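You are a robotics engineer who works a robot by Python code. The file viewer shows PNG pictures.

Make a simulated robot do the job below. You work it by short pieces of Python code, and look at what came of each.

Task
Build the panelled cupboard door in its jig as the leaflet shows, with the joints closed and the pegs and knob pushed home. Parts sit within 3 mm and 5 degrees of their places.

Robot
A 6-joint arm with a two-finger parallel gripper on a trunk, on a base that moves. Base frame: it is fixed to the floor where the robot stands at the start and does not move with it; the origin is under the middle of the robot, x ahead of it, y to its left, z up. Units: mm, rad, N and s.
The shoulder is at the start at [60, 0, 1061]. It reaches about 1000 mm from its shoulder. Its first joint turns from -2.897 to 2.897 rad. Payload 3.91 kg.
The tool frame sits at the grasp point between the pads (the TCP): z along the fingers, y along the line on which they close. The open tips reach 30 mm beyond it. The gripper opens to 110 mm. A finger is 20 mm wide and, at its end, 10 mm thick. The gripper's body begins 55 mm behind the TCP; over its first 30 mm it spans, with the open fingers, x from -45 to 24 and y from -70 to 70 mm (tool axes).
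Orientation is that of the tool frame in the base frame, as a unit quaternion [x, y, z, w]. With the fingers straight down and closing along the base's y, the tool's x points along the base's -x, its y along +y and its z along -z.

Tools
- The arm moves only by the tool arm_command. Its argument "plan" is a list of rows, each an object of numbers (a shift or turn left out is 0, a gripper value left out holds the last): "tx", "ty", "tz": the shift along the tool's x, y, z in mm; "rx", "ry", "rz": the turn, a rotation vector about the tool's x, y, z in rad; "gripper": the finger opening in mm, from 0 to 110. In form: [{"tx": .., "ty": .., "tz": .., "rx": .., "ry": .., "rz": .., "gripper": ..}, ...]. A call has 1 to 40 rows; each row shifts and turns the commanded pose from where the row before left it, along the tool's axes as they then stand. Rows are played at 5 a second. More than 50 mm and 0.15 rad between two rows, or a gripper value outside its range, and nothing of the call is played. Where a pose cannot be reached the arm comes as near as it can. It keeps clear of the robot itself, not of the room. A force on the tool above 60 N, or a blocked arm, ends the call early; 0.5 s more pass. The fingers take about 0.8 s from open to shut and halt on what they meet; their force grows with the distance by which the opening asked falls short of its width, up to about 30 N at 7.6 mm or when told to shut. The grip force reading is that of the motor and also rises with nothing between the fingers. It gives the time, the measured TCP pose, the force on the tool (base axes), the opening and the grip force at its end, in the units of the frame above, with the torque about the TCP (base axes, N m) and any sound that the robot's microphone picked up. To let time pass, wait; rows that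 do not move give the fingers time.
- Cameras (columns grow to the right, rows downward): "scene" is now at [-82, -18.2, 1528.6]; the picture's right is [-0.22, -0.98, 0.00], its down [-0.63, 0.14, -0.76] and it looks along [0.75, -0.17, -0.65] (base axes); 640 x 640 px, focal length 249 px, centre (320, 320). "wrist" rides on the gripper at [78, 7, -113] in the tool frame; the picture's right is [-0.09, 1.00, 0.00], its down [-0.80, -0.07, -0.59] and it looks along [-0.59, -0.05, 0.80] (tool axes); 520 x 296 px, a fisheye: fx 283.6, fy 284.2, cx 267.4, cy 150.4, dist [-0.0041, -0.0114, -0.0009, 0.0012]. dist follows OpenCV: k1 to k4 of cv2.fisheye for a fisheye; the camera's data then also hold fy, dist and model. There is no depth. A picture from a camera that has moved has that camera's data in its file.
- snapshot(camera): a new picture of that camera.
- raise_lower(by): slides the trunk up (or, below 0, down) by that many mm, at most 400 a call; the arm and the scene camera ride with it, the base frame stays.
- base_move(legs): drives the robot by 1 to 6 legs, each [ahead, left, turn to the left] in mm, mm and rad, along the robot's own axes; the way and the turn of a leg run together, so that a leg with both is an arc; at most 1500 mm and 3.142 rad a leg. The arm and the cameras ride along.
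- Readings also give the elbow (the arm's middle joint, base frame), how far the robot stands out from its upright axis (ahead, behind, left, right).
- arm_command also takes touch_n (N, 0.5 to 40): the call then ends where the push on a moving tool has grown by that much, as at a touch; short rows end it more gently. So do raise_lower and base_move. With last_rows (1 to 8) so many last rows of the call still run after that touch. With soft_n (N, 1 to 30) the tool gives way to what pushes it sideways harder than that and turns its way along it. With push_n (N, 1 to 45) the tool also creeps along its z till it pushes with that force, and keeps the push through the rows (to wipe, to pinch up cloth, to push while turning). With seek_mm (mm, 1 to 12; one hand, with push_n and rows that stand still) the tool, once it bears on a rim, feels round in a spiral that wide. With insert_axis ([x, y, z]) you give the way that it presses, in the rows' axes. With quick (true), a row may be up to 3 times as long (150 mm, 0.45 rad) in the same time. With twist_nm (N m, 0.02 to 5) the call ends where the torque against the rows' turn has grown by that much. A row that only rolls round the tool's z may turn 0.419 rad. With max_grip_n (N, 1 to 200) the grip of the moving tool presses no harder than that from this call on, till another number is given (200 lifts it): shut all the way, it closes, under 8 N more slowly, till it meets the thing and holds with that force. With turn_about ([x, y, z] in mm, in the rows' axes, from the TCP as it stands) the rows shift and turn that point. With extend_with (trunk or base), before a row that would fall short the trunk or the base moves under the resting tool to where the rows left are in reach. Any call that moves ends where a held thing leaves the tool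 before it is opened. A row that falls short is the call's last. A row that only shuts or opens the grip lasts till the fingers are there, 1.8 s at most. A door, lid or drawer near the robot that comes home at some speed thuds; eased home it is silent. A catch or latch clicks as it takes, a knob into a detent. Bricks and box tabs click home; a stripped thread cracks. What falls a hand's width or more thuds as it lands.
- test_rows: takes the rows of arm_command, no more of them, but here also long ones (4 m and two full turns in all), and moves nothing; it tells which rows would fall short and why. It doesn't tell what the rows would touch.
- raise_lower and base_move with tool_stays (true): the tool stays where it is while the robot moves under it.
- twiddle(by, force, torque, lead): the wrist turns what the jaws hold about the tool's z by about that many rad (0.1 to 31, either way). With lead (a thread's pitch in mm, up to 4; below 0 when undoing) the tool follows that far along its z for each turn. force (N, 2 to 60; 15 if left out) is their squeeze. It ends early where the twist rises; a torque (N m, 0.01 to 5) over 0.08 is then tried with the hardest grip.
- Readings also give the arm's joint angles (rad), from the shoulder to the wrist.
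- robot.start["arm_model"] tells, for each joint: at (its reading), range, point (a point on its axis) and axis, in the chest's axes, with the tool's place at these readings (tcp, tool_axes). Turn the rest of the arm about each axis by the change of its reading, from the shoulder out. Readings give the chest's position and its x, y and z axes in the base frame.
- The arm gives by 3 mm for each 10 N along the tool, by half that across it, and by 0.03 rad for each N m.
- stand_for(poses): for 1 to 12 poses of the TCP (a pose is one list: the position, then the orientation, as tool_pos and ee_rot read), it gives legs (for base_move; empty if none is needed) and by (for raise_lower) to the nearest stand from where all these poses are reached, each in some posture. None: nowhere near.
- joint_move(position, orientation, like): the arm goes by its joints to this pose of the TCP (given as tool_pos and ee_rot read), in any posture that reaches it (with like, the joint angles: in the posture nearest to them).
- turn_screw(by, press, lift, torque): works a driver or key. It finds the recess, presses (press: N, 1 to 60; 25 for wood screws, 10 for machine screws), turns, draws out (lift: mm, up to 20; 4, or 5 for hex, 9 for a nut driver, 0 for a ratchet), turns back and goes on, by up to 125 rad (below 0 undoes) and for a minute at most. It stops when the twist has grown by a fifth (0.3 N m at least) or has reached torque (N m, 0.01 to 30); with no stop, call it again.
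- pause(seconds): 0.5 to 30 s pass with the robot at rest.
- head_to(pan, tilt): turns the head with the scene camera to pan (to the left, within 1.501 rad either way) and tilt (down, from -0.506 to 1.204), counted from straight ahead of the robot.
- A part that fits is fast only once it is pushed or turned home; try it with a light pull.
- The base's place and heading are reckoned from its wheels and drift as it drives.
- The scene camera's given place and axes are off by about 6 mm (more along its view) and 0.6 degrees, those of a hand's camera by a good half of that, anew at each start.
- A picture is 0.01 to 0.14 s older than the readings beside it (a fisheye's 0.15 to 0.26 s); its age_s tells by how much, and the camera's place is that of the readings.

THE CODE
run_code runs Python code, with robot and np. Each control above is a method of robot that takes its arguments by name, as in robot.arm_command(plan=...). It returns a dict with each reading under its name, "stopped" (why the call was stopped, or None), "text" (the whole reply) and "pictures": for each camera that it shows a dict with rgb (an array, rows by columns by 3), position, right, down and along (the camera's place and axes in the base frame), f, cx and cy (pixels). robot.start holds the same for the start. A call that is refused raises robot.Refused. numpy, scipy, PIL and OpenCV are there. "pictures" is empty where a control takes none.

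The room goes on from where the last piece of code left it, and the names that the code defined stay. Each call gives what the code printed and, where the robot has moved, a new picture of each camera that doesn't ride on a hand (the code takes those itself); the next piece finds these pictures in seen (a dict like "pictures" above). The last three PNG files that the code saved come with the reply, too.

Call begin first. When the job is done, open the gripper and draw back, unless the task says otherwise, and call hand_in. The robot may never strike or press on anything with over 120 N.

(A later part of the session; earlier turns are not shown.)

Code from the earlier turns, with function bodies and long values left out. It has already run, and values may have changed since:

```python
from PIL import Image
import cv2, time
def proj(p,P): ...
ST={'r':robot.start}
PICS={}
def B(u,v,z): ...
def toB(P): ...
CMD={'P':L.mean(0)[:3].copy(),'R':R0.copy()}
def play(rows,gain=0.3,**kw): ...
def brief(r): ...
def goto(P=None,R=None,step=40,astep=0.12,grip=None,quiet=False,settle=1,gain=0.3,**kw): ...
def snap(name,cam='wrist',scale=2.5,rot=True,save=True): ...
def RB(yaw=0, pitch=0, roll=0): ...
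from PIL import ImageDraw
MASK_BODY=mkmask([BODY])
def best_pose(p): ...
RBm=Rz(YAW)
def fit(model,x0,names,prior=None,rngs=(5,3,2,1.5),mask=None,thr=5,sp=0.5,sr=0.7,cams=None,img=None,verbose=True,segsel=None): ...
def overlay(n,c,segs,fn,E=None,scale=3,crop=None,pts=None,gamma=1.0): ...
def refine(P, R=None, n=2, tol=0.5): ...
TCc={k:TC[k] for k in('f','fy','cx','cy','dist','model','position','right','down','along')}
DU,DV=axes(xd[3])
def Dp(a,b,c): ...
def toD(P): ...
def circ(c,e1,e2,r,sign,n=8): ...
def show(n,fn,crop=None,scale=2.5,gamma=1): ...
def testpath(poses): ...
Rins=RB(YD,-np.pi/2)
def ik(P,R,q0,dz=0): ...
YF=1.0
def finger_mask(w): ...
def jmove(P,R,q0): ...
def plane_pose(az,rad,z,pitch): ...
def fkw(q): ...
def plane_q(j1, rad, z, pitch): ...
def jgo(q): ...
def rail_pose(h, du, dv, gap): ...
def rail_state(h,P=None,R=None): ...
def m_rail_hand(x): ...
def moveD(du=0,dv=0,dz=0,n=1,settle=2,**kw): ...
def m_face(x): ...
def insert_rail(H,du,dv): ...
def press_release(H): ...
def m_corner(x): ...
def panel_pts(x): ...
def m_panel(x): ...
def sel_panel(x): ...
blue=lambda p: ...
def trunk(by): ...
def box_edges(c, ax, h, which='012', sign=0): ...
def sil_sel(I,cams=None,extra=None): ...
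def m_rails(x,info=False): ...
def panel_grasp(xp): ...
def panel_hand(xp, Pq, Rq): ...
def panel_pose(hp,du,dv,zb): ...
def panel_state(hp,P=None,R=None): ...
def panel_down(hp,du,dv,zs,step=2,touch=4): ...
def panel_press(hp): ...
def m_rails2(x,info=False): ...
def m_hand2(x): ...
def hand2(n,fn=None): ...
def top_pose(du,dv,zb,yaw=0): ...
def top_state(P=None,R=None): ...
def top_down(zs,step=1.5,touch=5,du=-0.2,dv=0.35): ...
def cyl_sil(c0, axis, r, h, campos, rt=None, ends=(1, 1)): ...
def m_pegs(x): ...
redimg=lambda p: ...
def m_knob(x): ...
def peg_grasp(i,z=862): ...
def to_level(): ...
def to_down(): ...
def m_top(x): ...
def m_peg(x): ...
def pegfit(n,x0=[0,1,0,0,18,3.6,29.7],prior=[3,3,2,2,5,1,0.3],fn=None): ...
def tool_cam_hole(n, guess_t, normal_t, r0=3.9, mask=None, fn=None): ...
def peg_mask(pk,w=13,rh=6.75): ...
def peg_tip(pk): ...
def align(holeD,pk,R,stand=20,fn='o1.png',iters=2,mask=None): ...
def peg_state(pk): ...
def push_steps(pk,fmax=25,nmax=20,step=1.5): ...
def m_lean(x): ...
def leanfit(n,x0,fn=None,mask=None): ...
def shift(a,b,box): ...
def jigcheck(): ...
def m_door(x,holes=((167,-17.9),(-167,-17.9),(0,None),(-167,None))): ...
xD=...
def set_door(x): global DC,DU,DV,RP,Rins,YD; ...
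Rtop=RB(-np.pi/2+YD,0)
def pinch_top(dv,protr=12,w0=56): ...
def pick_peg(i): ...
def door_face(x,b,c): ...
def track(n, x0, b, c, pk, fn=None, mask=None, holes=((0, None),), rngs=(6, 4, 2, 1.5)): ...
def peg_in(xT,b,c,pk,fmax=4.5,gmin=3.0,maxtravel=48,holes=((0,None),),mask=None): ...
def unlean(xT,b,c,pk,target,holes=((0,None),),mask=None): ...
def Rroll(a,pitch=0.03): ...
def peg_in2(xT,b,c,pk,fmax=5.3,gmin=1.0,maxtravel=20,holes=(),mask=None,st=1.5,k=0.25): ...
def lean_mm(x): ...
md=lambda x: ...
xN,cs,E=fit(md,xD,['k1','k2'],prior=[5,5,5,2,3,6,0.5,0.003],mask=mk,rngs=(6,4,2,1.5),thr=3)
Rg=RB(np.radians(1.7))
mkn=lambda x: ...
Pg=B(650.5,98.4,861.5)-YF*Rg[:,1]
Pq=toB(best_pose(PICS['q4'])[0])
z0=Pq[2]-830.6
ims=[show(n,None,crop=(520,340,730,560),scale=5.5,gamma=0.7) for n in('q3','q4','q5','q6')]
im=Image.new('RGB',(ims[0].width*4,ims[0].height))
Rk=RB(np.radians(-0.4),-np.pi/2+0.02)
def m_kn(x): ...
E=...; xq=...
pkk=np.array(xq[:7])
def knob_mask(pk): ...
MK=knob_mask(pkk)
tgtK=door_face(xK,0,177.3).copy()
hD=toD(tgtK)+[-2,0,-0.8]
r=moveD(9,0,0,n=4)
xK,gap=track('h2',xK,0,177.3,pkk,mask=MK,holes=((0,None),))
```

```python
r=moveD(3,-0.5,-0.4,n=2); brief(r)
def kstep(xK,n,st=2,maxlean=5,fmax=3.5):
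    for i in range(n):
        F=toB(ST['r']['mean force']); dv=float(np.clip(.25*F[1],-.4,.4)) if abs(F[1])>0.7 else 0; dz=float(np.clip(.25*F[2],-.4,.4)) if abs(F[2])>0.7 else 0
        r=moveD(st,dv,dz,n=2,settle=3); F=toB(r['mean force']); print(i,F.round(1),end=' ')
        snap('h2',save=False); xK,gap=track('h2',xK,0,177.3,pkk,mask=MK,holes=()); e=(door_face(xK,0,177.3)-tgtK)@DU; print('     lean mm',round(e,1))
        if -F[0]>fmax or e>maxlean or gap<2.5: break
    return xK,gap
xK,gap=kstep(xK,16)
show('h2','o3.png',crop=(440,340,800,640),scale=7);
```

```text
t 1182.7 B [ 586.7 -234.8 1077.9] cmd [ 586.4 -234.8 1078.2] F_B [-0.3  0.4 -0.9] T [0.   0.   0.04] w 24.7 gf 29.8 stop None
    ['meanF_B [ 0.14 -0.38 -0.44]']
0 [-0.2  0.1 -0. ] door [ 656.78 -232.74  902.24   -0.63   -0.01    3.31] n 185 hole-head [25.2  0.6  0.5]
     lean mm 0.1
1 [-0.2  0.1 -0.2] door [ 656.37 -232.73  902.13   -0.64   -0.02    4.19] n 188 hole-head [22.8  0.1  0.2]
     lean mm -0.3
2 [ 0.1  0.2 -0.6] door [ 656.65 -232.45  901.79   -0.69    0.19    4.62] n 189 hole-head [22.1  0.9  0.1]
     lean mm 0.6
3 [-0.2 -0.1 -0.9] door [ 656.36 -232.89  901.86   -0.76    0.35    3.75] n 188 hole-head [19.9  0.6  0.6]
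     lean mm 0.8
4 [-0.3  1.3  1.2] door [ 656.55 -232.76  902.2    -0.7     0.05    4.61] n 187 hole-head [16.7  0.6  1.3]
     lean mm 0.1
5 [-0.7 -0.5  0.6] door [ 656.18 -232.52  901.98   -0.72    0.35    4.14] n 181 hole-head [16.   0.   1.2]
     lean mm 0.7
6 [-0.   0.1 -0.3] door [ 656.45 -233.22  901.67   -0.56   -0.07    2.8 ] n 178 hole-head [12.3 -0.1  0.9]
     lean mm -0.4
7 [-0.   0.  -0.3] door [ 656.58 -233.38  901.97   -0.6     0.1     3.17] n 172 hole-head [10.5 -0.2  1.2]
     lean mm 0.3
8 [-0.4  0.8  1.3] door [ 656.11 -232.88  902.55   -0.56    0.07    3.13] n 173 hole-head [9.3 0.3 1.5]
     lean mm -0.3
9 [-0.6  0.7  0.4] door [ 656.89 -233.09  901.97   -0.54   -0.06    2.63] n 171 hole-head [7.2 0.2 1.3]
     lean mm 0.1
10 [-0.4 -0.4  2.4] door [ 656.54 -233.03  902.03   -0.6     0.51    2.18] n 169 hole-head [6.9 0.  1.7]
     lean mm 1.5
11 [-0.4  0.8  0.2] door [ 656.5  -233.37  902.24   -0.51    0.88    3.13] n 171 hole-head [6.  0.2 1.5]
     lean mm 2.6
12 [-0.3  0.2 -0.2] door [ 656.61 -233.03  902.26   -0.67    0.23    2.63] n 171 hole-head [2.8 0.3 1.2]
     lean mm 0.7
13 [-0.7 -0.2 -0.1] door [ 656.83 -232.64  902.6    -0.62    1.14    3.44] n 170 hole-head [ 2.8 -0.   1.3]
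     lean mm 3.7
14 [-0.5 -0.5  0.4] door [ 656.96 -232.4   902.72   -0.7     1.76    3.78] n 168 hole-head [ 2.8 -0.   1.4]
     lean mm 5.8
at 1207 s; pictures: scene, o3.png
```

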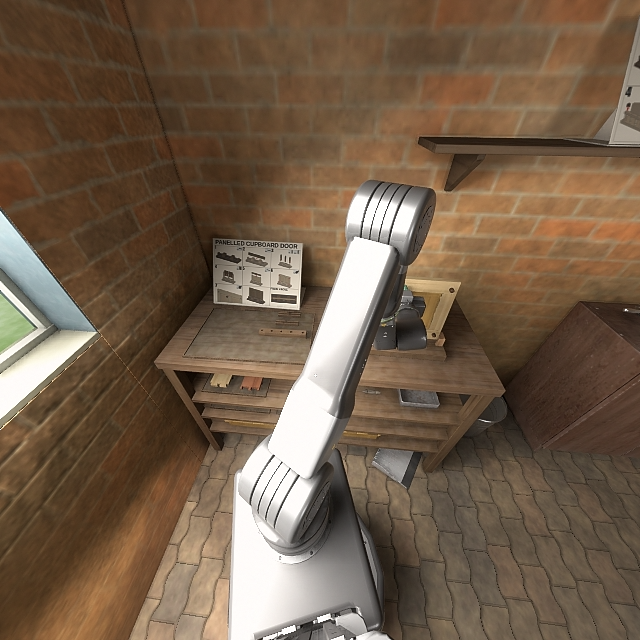

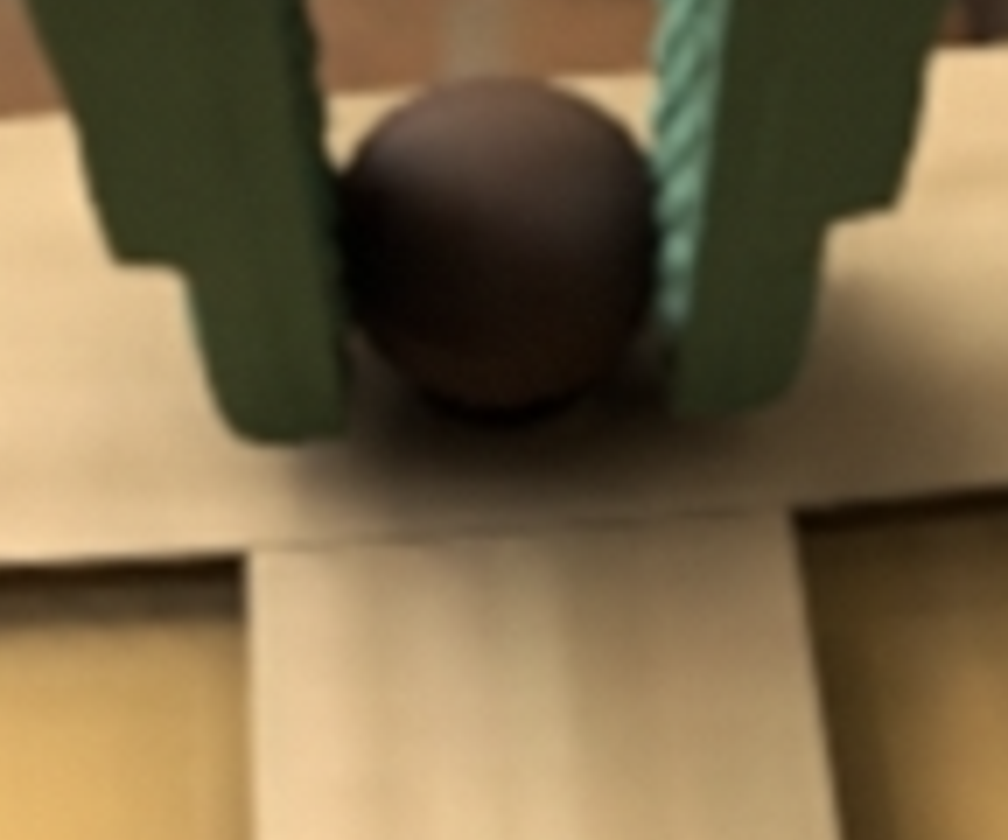

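```python
for i in range(6):
    e=(door_face(xK,0,177.3)-tgtK)@DU
    if e<0.9: break
    r=moveD(-min(2.0,e),0,0,n=2,settle=3); F=toB(r['mean force']); print(i,F.round(1),end=' ')
    snap('h2',save=False); xK,gap=track('h2',xK,0,177.3,pkk,mask=MK,holes=()); print('     lean mm',round((door_face(xK,0,177.3)-tgtK)@DU,1))
r=play([{'gripper':42},{},{},{}],gain=0); brief(r)
r=moveD(-30,0,0,n=5); r=moveD(-35,0,0,n=2); r=play([{'gripper':110},{},{},{}],gain=0); brief(r)
snap('h3'); xK,gap=track('h3',xK,0,177.3,pkk,mask=finger_mask(110),holes=()); print((door_face(xK,0,177.3)-tgtK)@DU)
```

```text
0 [-0.2 -0.3 -0. ] door [ 656.97 -232.92  902.46   -0.76    1.11    4.31] n 167 hole-head [2.8 0.  1.7]
     lean mm 3.8
1 [-0.   0.3 -1.6] door [ 655.08 -232.59  902.5    -0.84    1.18    4.09] n 168 hole-head [3.  0.3 1.3]
     lean mm 2.1
2 [ 0.4 -0.1 -1.1] door [ 655.29 -232.05  902.17   -0.76    0.49    4.69] n 172 hole-head [3.2 0.5 1.3]
     lean mm 0.2
t 1212.8 B [ 610.9 -234.1 1077.9] cmd [ 610.4 -234.2 1079. ] F_B [ 0.9 -0.2 -0.2] T [ 0.03 -0.   -0.04] w 41.2 gf 0.1 stop None
    ['meanF_B [ 0.12 -0.27 -0.05]']
t 1217.0 B [ 547.4 -233.1 1078.2] cmd [ 545.4 -233.4 1079. ] F_B [-0.3 -0.5  0.1] T [-0.01 -0.03  0.  ] w 109.3 gf 0.0 stop None
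    ['meanF_B [ 0.03 -0.09  0.05]']
door [ 656.69 -232.82  902.04   -0.56   -0.16    2.4 ] n 181 hole-head [66.5 -0.1  0.5]
-0.4206680607906717
at 1218 s; pictures: scene, h3.png
```

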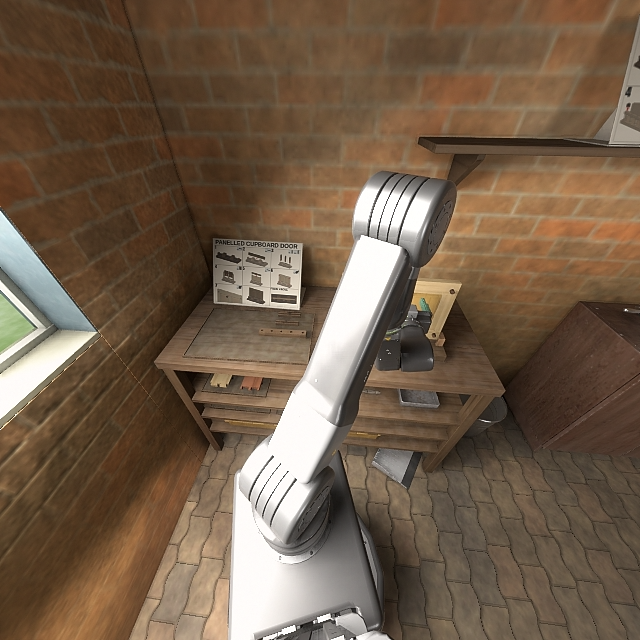

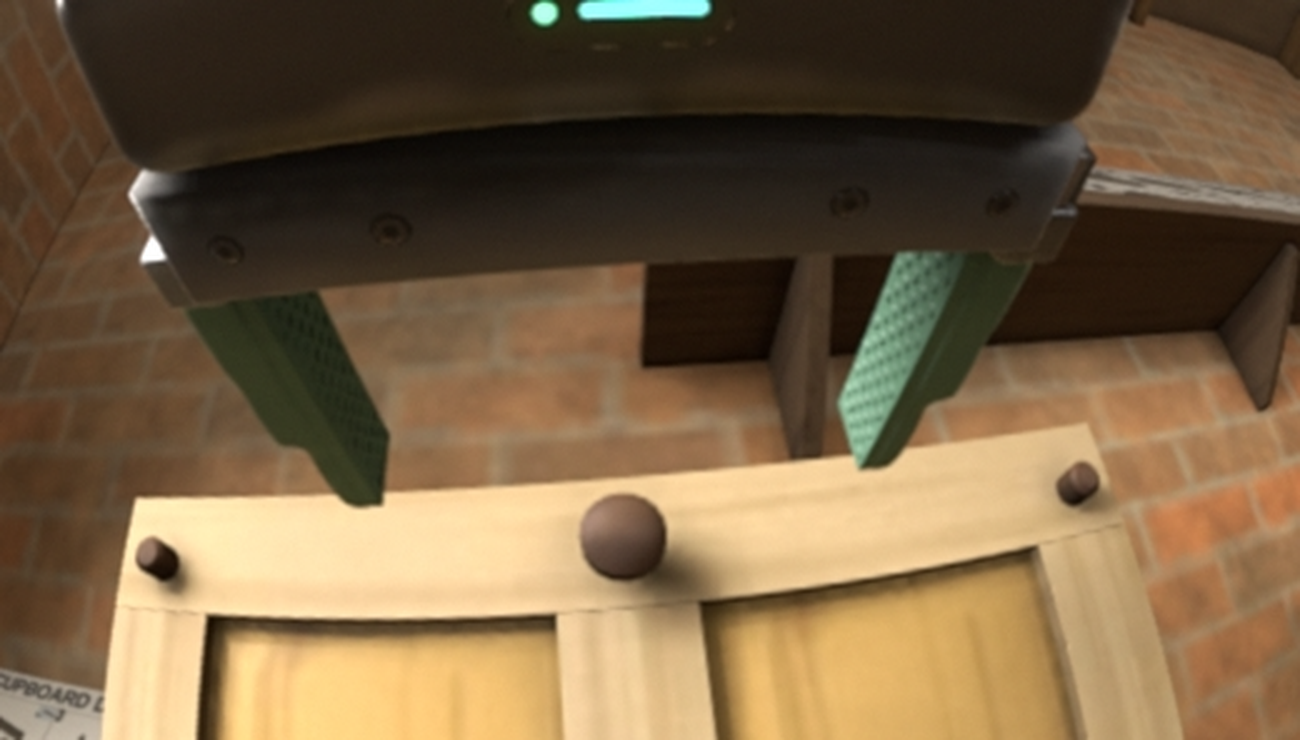

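```python
r=goto(RBm@Dp(-120,110,210),Rins,quiet=True)
to_down()
testpath([(RBm@Dp(-21,150,280),Rtop),(RBm@Dp(-21,10,250),Rtop),(RBm@Dp(-12,0,244),Rtop),(RBm@Dp(-12,0,199),Rtop)])
```

```text
[ 540.   -37.  1190.6] [0.305, 0.18, 0.0, 2.053, -0.021, -0.443, 0.021] None
[ 539.9  -37.4 1190.6] [0.304, 0.155, 0.0, 1.696, 0.005, 0.588, -0.007] None
[ 540.5  -37.4 1190.8] [0.304, 0.367, 0.0, 1.307, 0.002, 1.365, -0.003] None
7 every row is in reach
at 1225 s; pictures: scene
```

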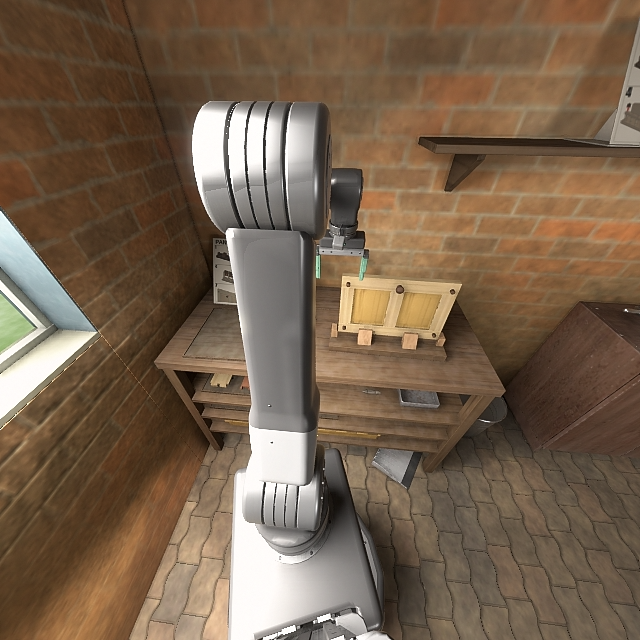

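```python
r=goto(RBm@Dp(-21,150,280),Rtop,grip=110,quiet=True)
r=goto(RBm@Dp(-21,10,250),Rtop,settle=2)
snap('e1',save=False)
r=pinch_top(0,protr=23,w0=70)
r=goto(RBm@Dp(-21,10,250),Rtop,grip=110,settle=3)
snap('e2')
a=show('e1',None,crop=(500,380,740,620),scale=10,gamma=0.7);b=show('e2',None,crop=(500,380,740,620),scale=10,gamma=0.7)
im=Image.new('RGB',(a.width*2,a.height)); im.paste(a,(0,0)); im.paste(b,(a.width,0)); im.save('o1.png')
```

```text
t 1230.5 B [ 632.4 -225.9 1148.9] cmd [ 634.4 -224.3 1149.9] F_B [-0.7  0.9  1.2] T [ 0.   -0.01  0.02] w 109.3 gf 0.1 stop None
    ['meanF_B [ 0.08 -0.55  0.05]']
err B [0.39 0.48 1.05] rot mrad [ 1.9  6.  -5.6]
t 1235.3 B [ 645.4 -233.2 1101.4] cmd [ 644.2 -233.6 1099.9] F_B [ 0.4 -0.5  0. ] T [-0.02 -0.03 -0.03] w 69.6 gf 0.0 stop None
t 1243.0 B [ 644.7 -233.2 1101.3] cmd [ 644.2 -233.6 1099.9] F_B [-0.5 -0.5  1.2] T [-0.03  0.01  0.03] w 45.3 gf 30.6 stop None
    ['meanF_B [ 0.04 -0.46  0.07]']
width 45.3
t 1247.9 B [ 635.6 -223.4 1151.8] cmd [ 635.4 -223.5 1150.8] F_B [0.  0.2 0.5] T [-0.03  0.01  0.05] w 109.7 gf 0.1 stop None
    ['meanF_B [ 0.04 -0.43  0.28]']
at 1248 s; pictures: scene, e2.png, o1.png
```

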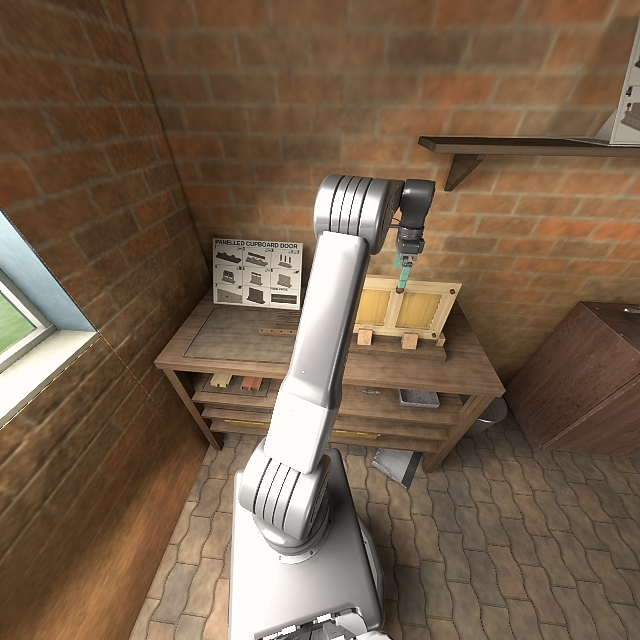

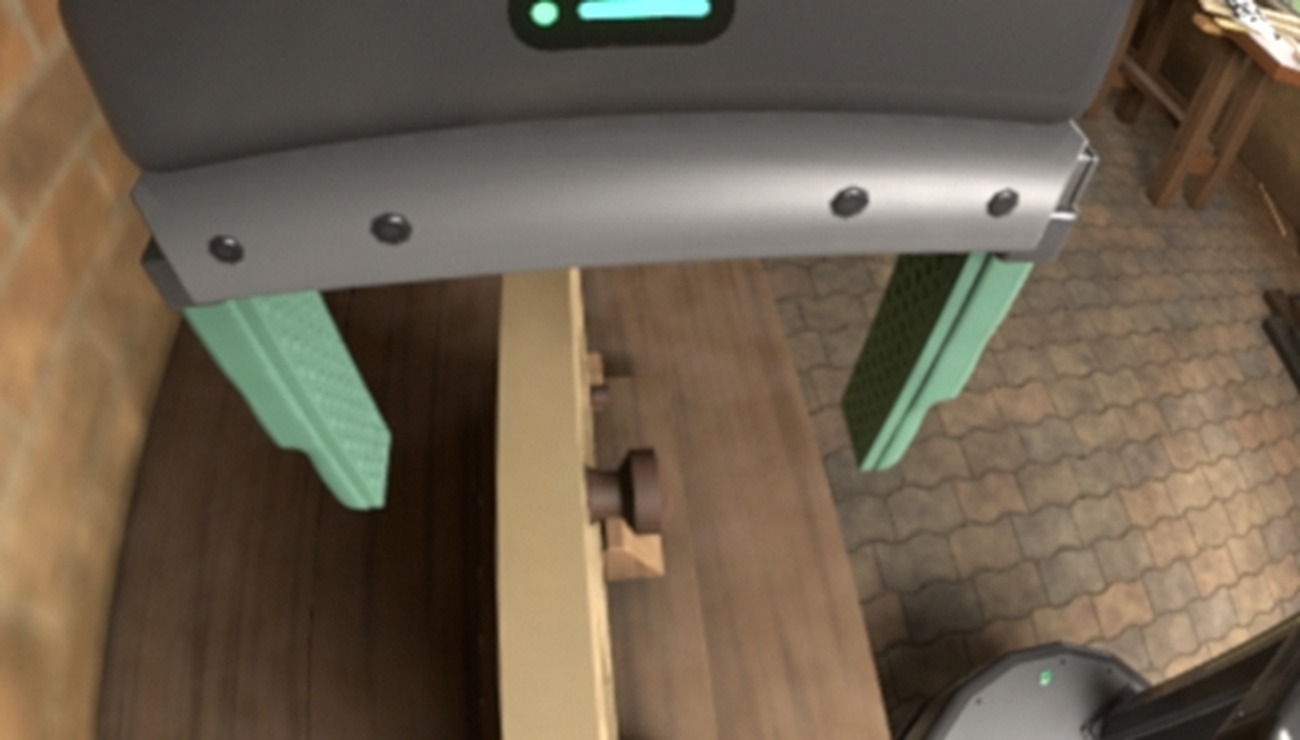

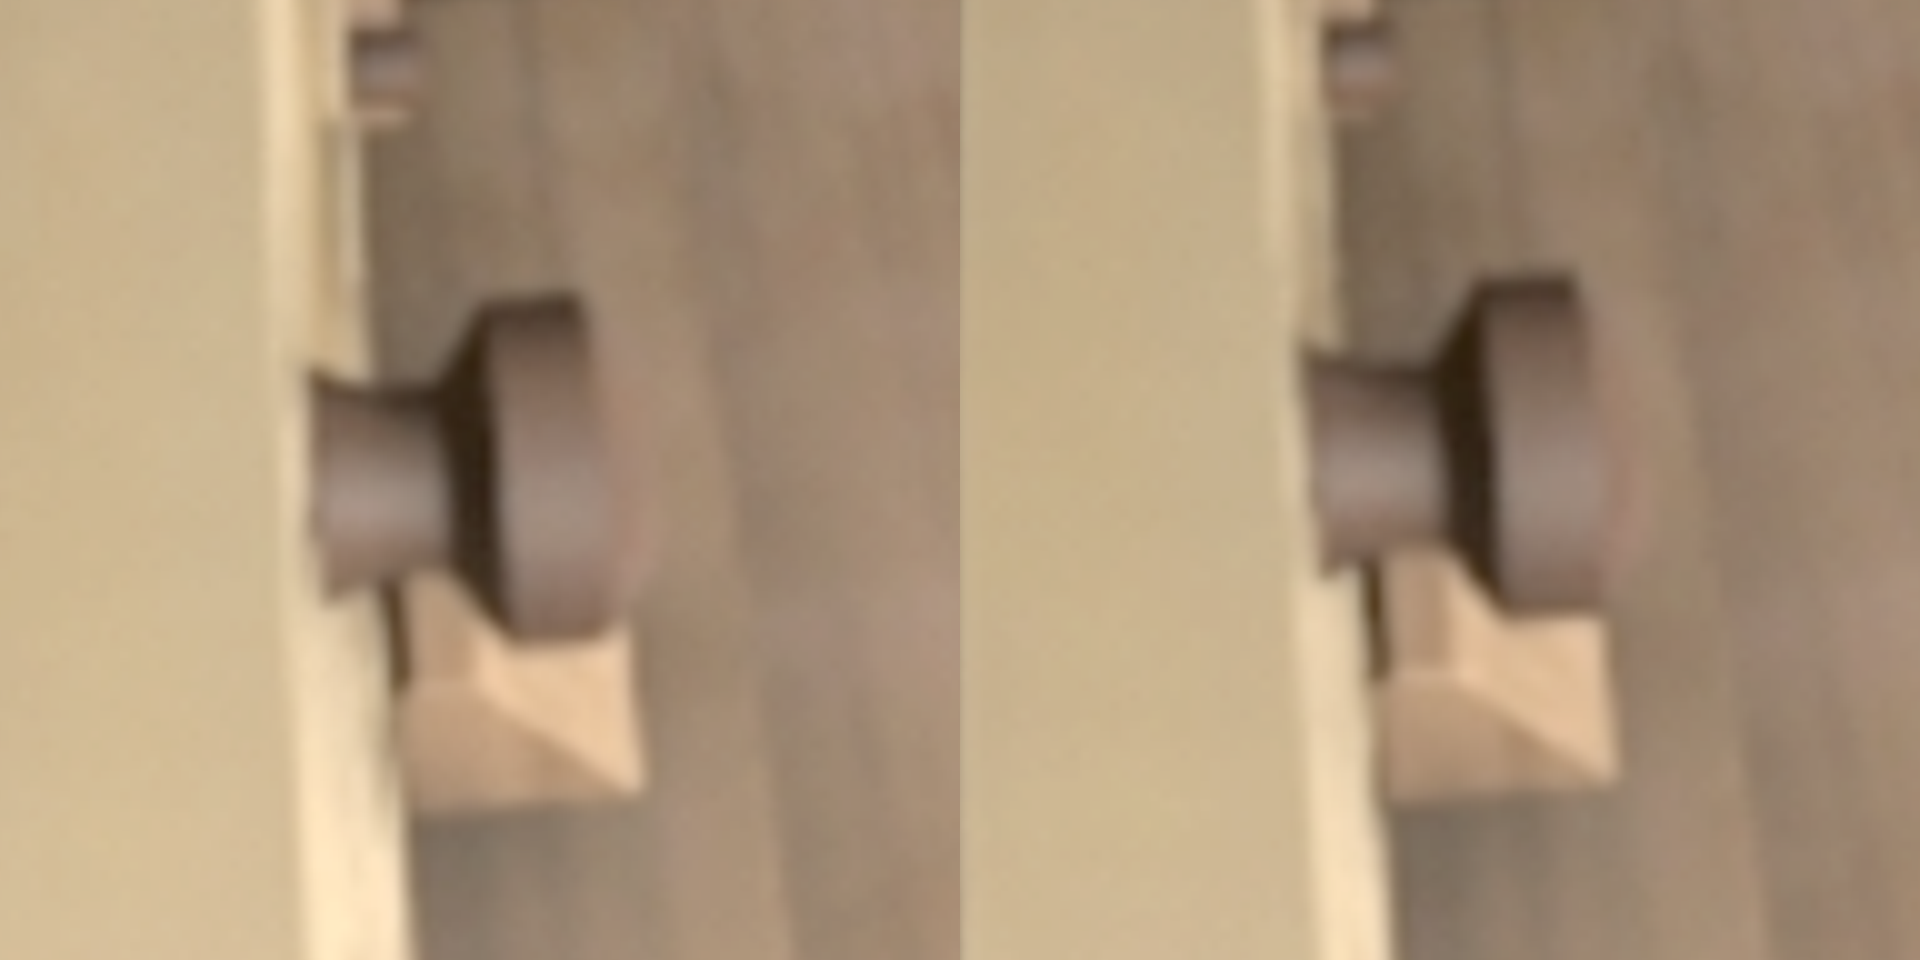

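```python
r=goto(RBm@Dp(-21,10,265),Rtop,quiet=True)
trunk(50)
testpath([(RBm@Dp(-21,-100,260),Rtop),(RBm@Dp(-21,-165,250),Rtop)])
```

```text
trunk 48.69999999999982 None
t 1250.3 B [ 634.9 -221.7 1213.7] cmd [ 635.3 -223.4 1213.6] F_B [ 0.2 -0.2 -0.2] T [-0.05  0.05 -0.01] w 109.7 gf 0.1 stop None
2 every row is in reach
at 1250 s; pictures: scene
```

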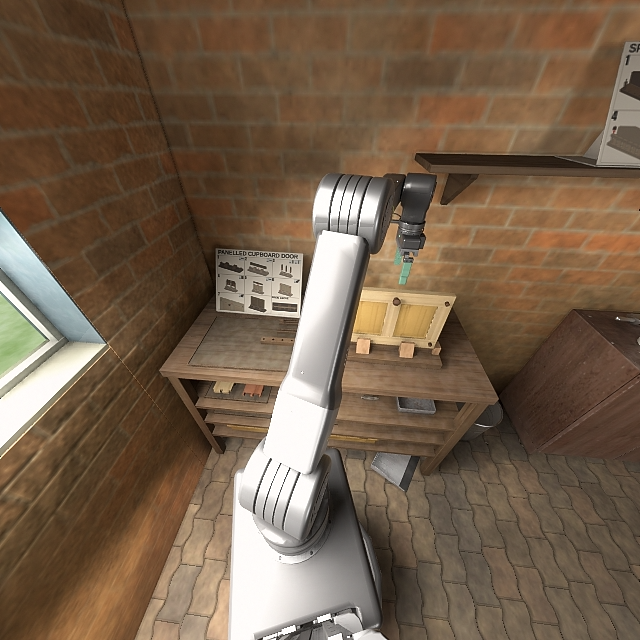

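```python
r=goto(RBm@Dp(-22,10,255),Rtop,quiet=True)
r=goto(RBm@Dp(-22,-150,250),Rtop,step=25,settle=2); snap('e3')
r=goto(RBm@Dp(-22,10,255),Rtop,quiet=True)
r=goto(RBm@Dp(-22,175,250),Rtop,settle=2); snap('e4',save=False)
a=show('e3',None,crop=(510,420,700,740),scale=9,gamma=0.7);b=show('e4',None,crop=(510,420,700,740),scale=9,gamma=0.7)
im=Image.new('RGB',(a.width*2,a.height)); im.paste(a,(0,0)); im.paste(b,(a.width,0)); im.save('o1.png')
```

```text
t 1253.2 B [ 628.7 -384.1 1150.2] cmd [ 631.2 -383.8 1150.3] F_B [-0.5  0.3 -0.6] T [-0.04 -0.04  0.03] w 109.7 gf 0.1 stop None
    ['meanF_B [-0.08 -0.01  0.37]']
t 1256.8 B [ 635.2  -58.3 1147.9] cmd [ 636.   -58.5 1149.6] F_B [-1.  -0.9 -0.3] T [0.02 0.03 0.  ] w 109.7 gf 0.0 stop None
    ['meanF_B [-0.38  0.64  0.36]']
at 1257 s; pictures: scene, e3.png, o1.png
```

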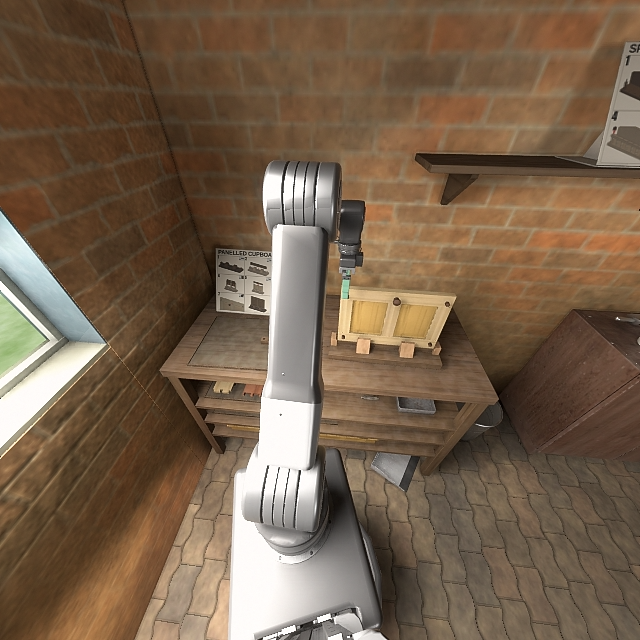

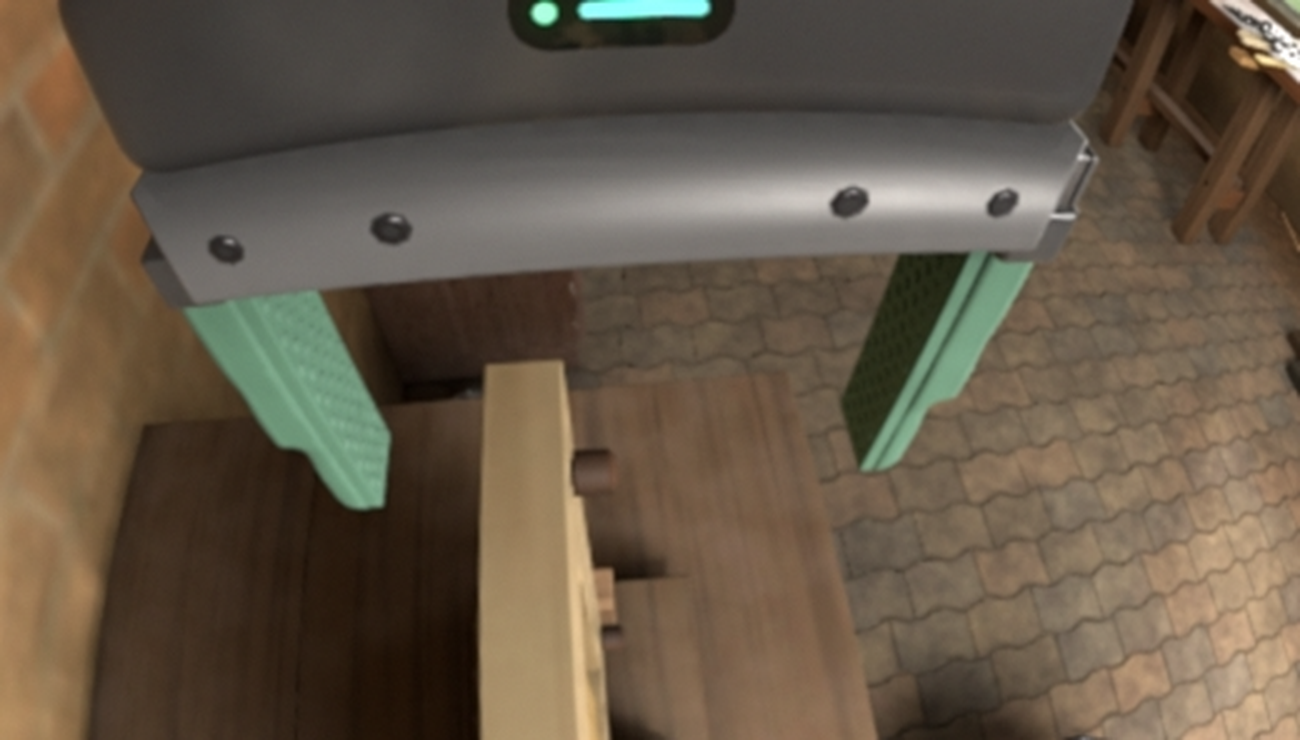

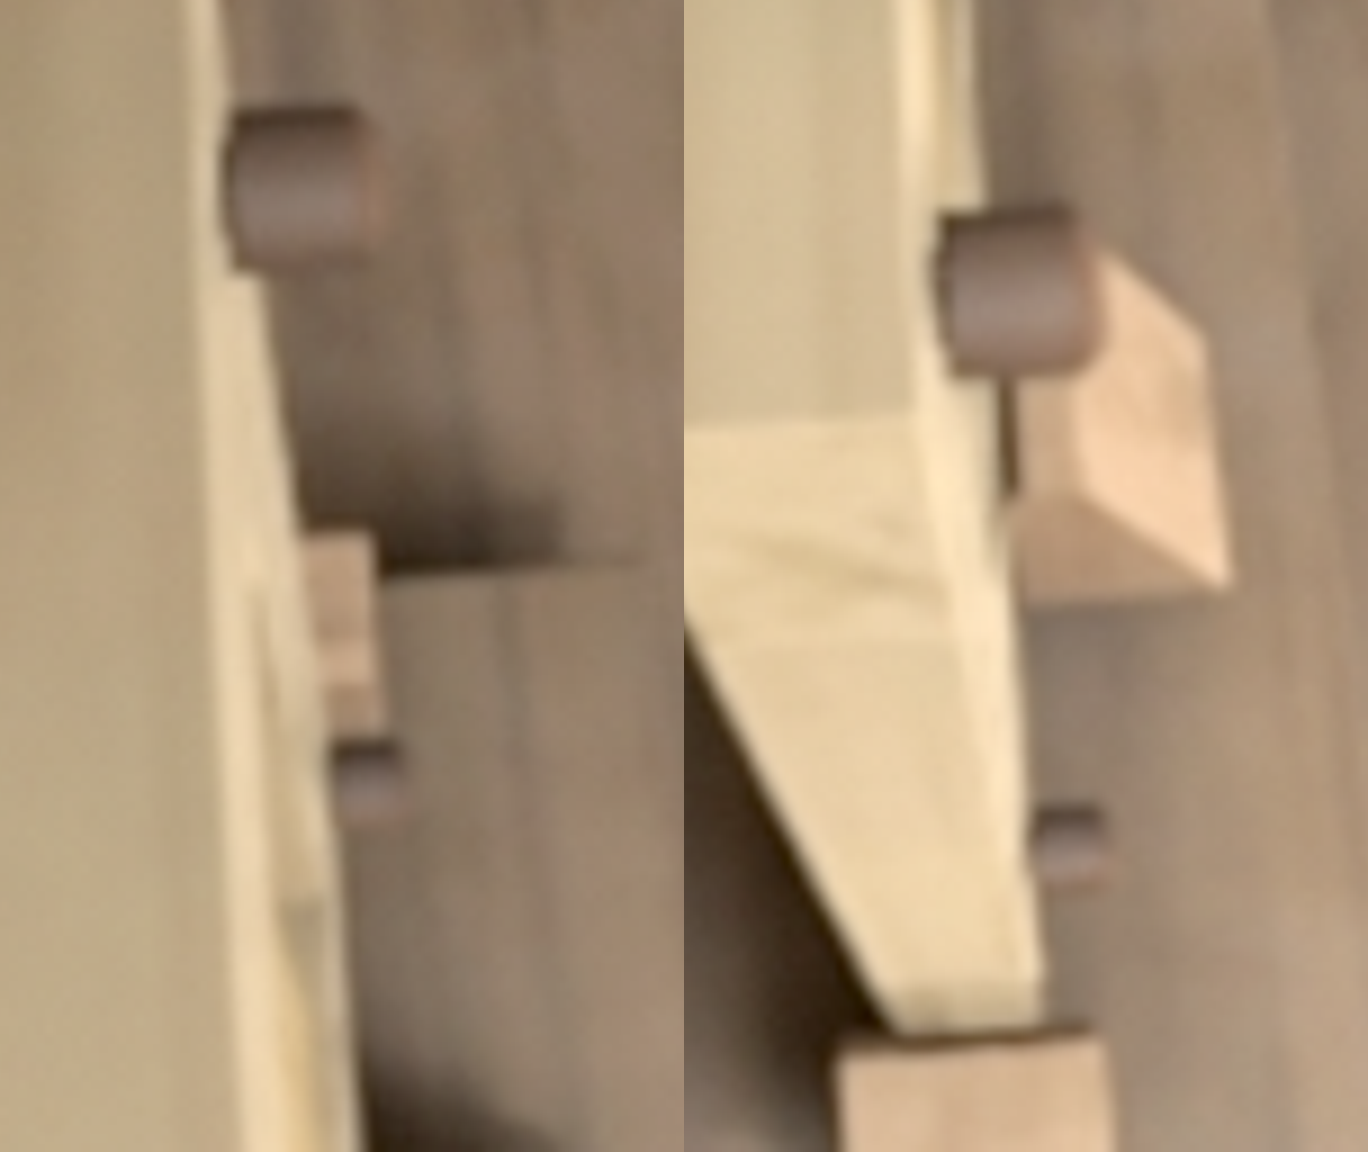

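```python
r=goto(RBm@Dp(-30,175,290),Rtop,quiet=True)
r=goto(B(520,-60,1230),RB(0),quiet=True)
trunk(1061-ST['r']['chest position'][2])
for n,P,R in[('f1',B(500,-90,1100),RB(-0.25,0.25)),('f2',B(490,-235,1080),RB(0,0.25)),('f3',B(500,-380,1100),RB(0.25,0.25))]:
    r=goto(P,R,quiet=True); snap(n,save=(n=='f2'))
mk=finger_mask(110)
md=lambda x:m_door(x,())
xF,cs,E=fit(md,xN,['f1','f2','f3'],prior=[5,5,5,2,3,6,0.7,0.003],mask=mk,rngs=(5,3,2,1.5),thr=3)
overlay('f1',cs['f1'],md(xF),'o1.png',E['f1'],scale=2.5)
overlay('f3',cs['f3'],md(xF),'o2.png',E['f3'],scale=2.5)
```

```text
trunk -51.299999999999955 None
t 1262.7 B [ 521.   -61.2 1177.3] cmd [ 520.2  -60.1 1178.5] F_B [0.  0.2 0.2] T [-0.04 -0.03  0.01] w 109.7 gf 0.0 stop None
x [ 656.02 -235.05  898.03   -0.47    0.18    4.83  159.2     1.  ] 
sd [1.21 0.67 2.7  0.24 0.4  5.8  0.7  0.  ] n 35 med 0.15 D [0.06 0.1  0.03 0.06 0.06 0.07]
at 1269 s; pictures: scene, f2.png, o1.png, o2.png
```

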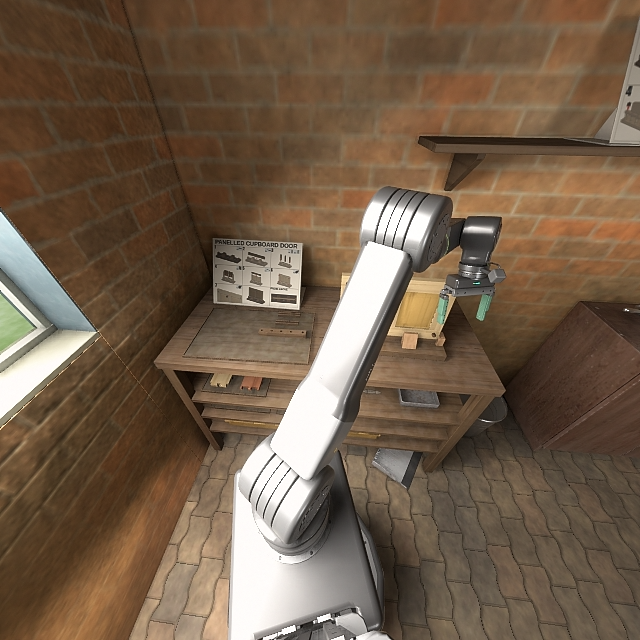

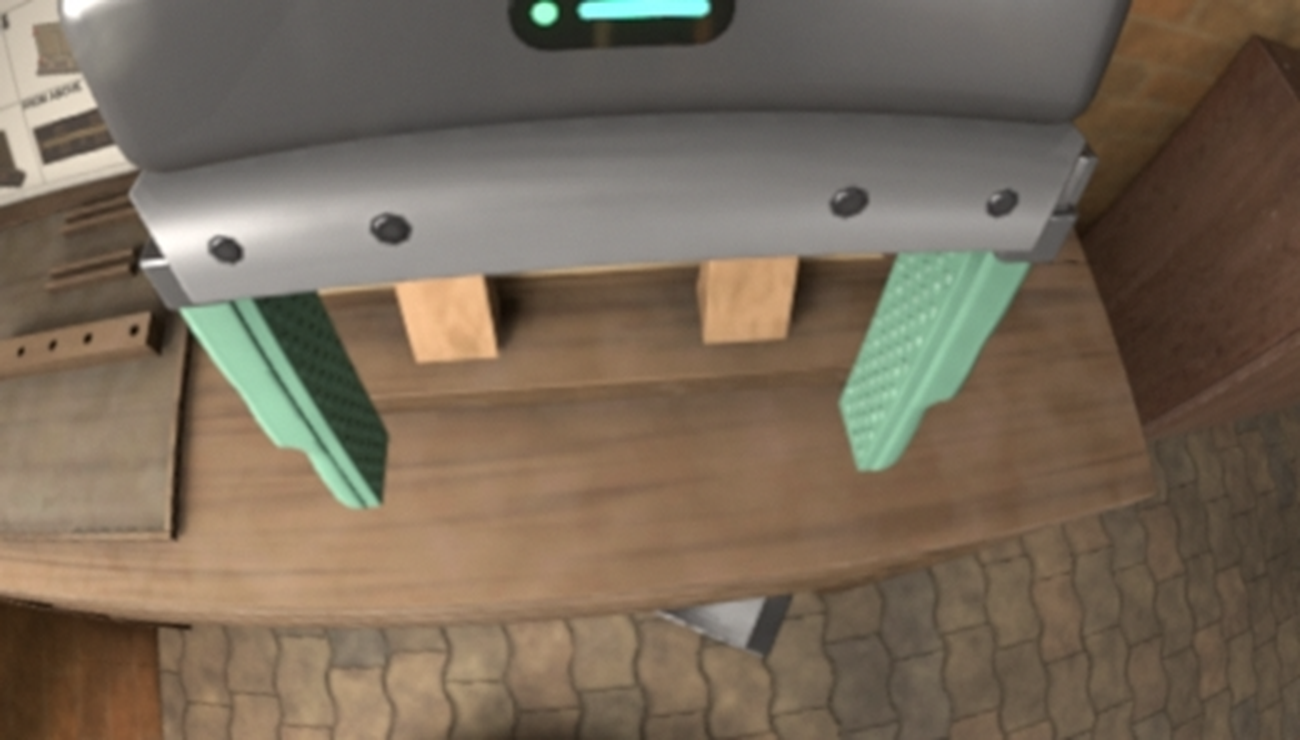

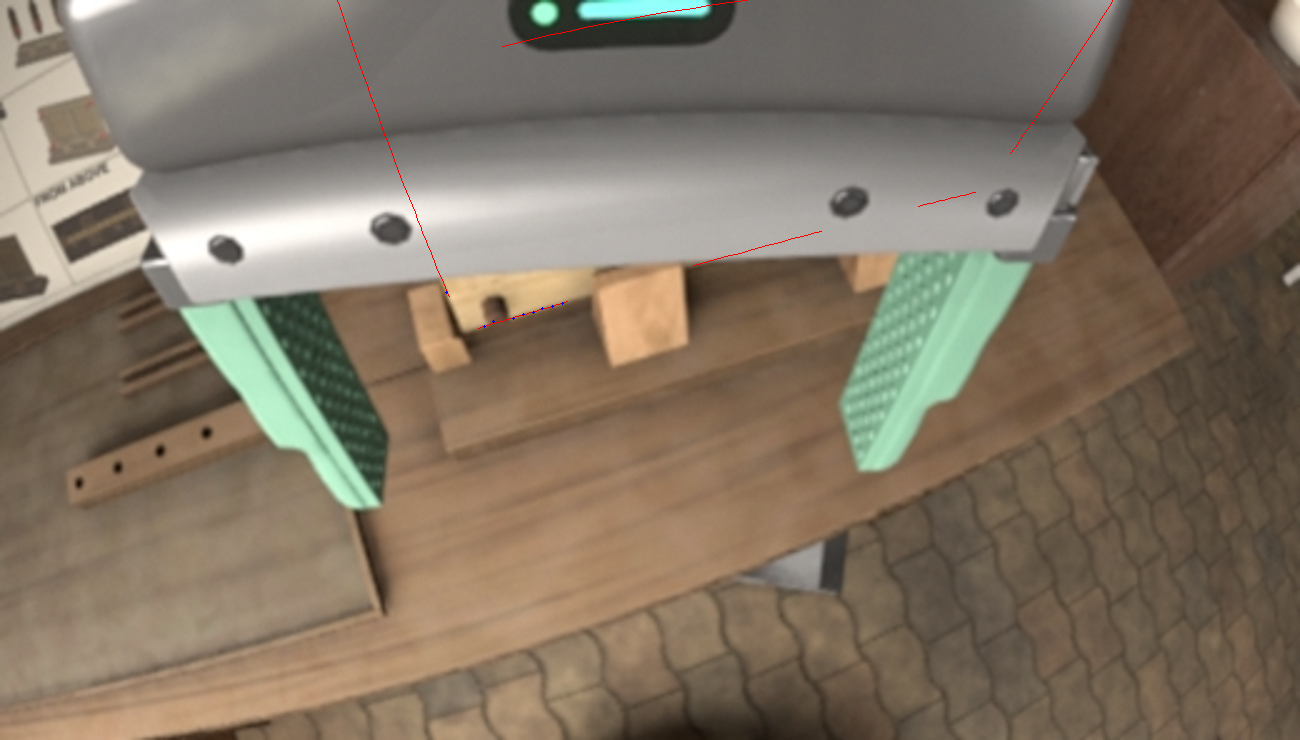

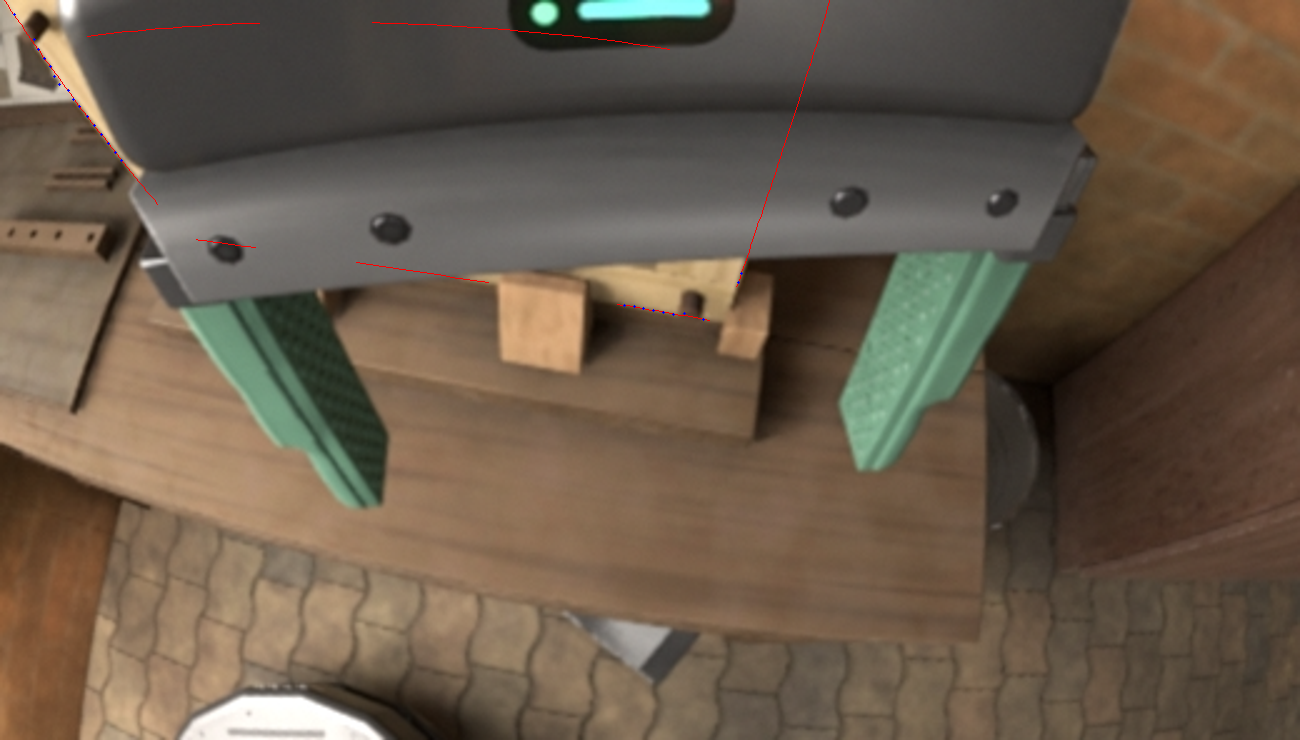

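```python
for n,P,R in[('f3',B(510,-340,1160),RB(0.3,-0.5)),('f2',B(505,-235,1160),RB(0,-0.5)),('f1',B(515,-120,1160),RB(-0.3,-0.5))]:
    r=goto(P,R,quiet=True); snap(n,save=(n=='f2')); print(r['joint angles'])
xF,cs,E=fit(md,xN,['f1','f2','f3'],prior=[5,5,5,2,3,6,0.7,0.003],mask=mk,rngs=(5,3,2,1.5),thr=3)
overlay('f1',cs['f1'],md(xF),'o1.png',E['f1'],scale=2.5)
overlay('f3',cs['f3'],md(xF),'o2.png',E['f3'],scale=2.5)
```

```text
[1.035, 0.529, 0.0, 1.15, 0.449, 1.213, -1.124]
[0.81, 0.326, 0.0, 1.461, 0.283, 0.925, -0.609]
[0.44, 0.216, 0.0, 1.674, -0.127, 0.757, 0.248]
x [ 655.41 -234.93  901.02   -0.93    0.29   -1.21  159.03    1.  ] 
sd [0.49 0.35 0.64 0.09 0.13 1.09 0.52 0.  ] n 425 med 0.14 D [0.38 0.21 0.31 0.52 0.25 0.31]
at 1274 s; pictures: scene, f2.png, o1.png, o2.png
```

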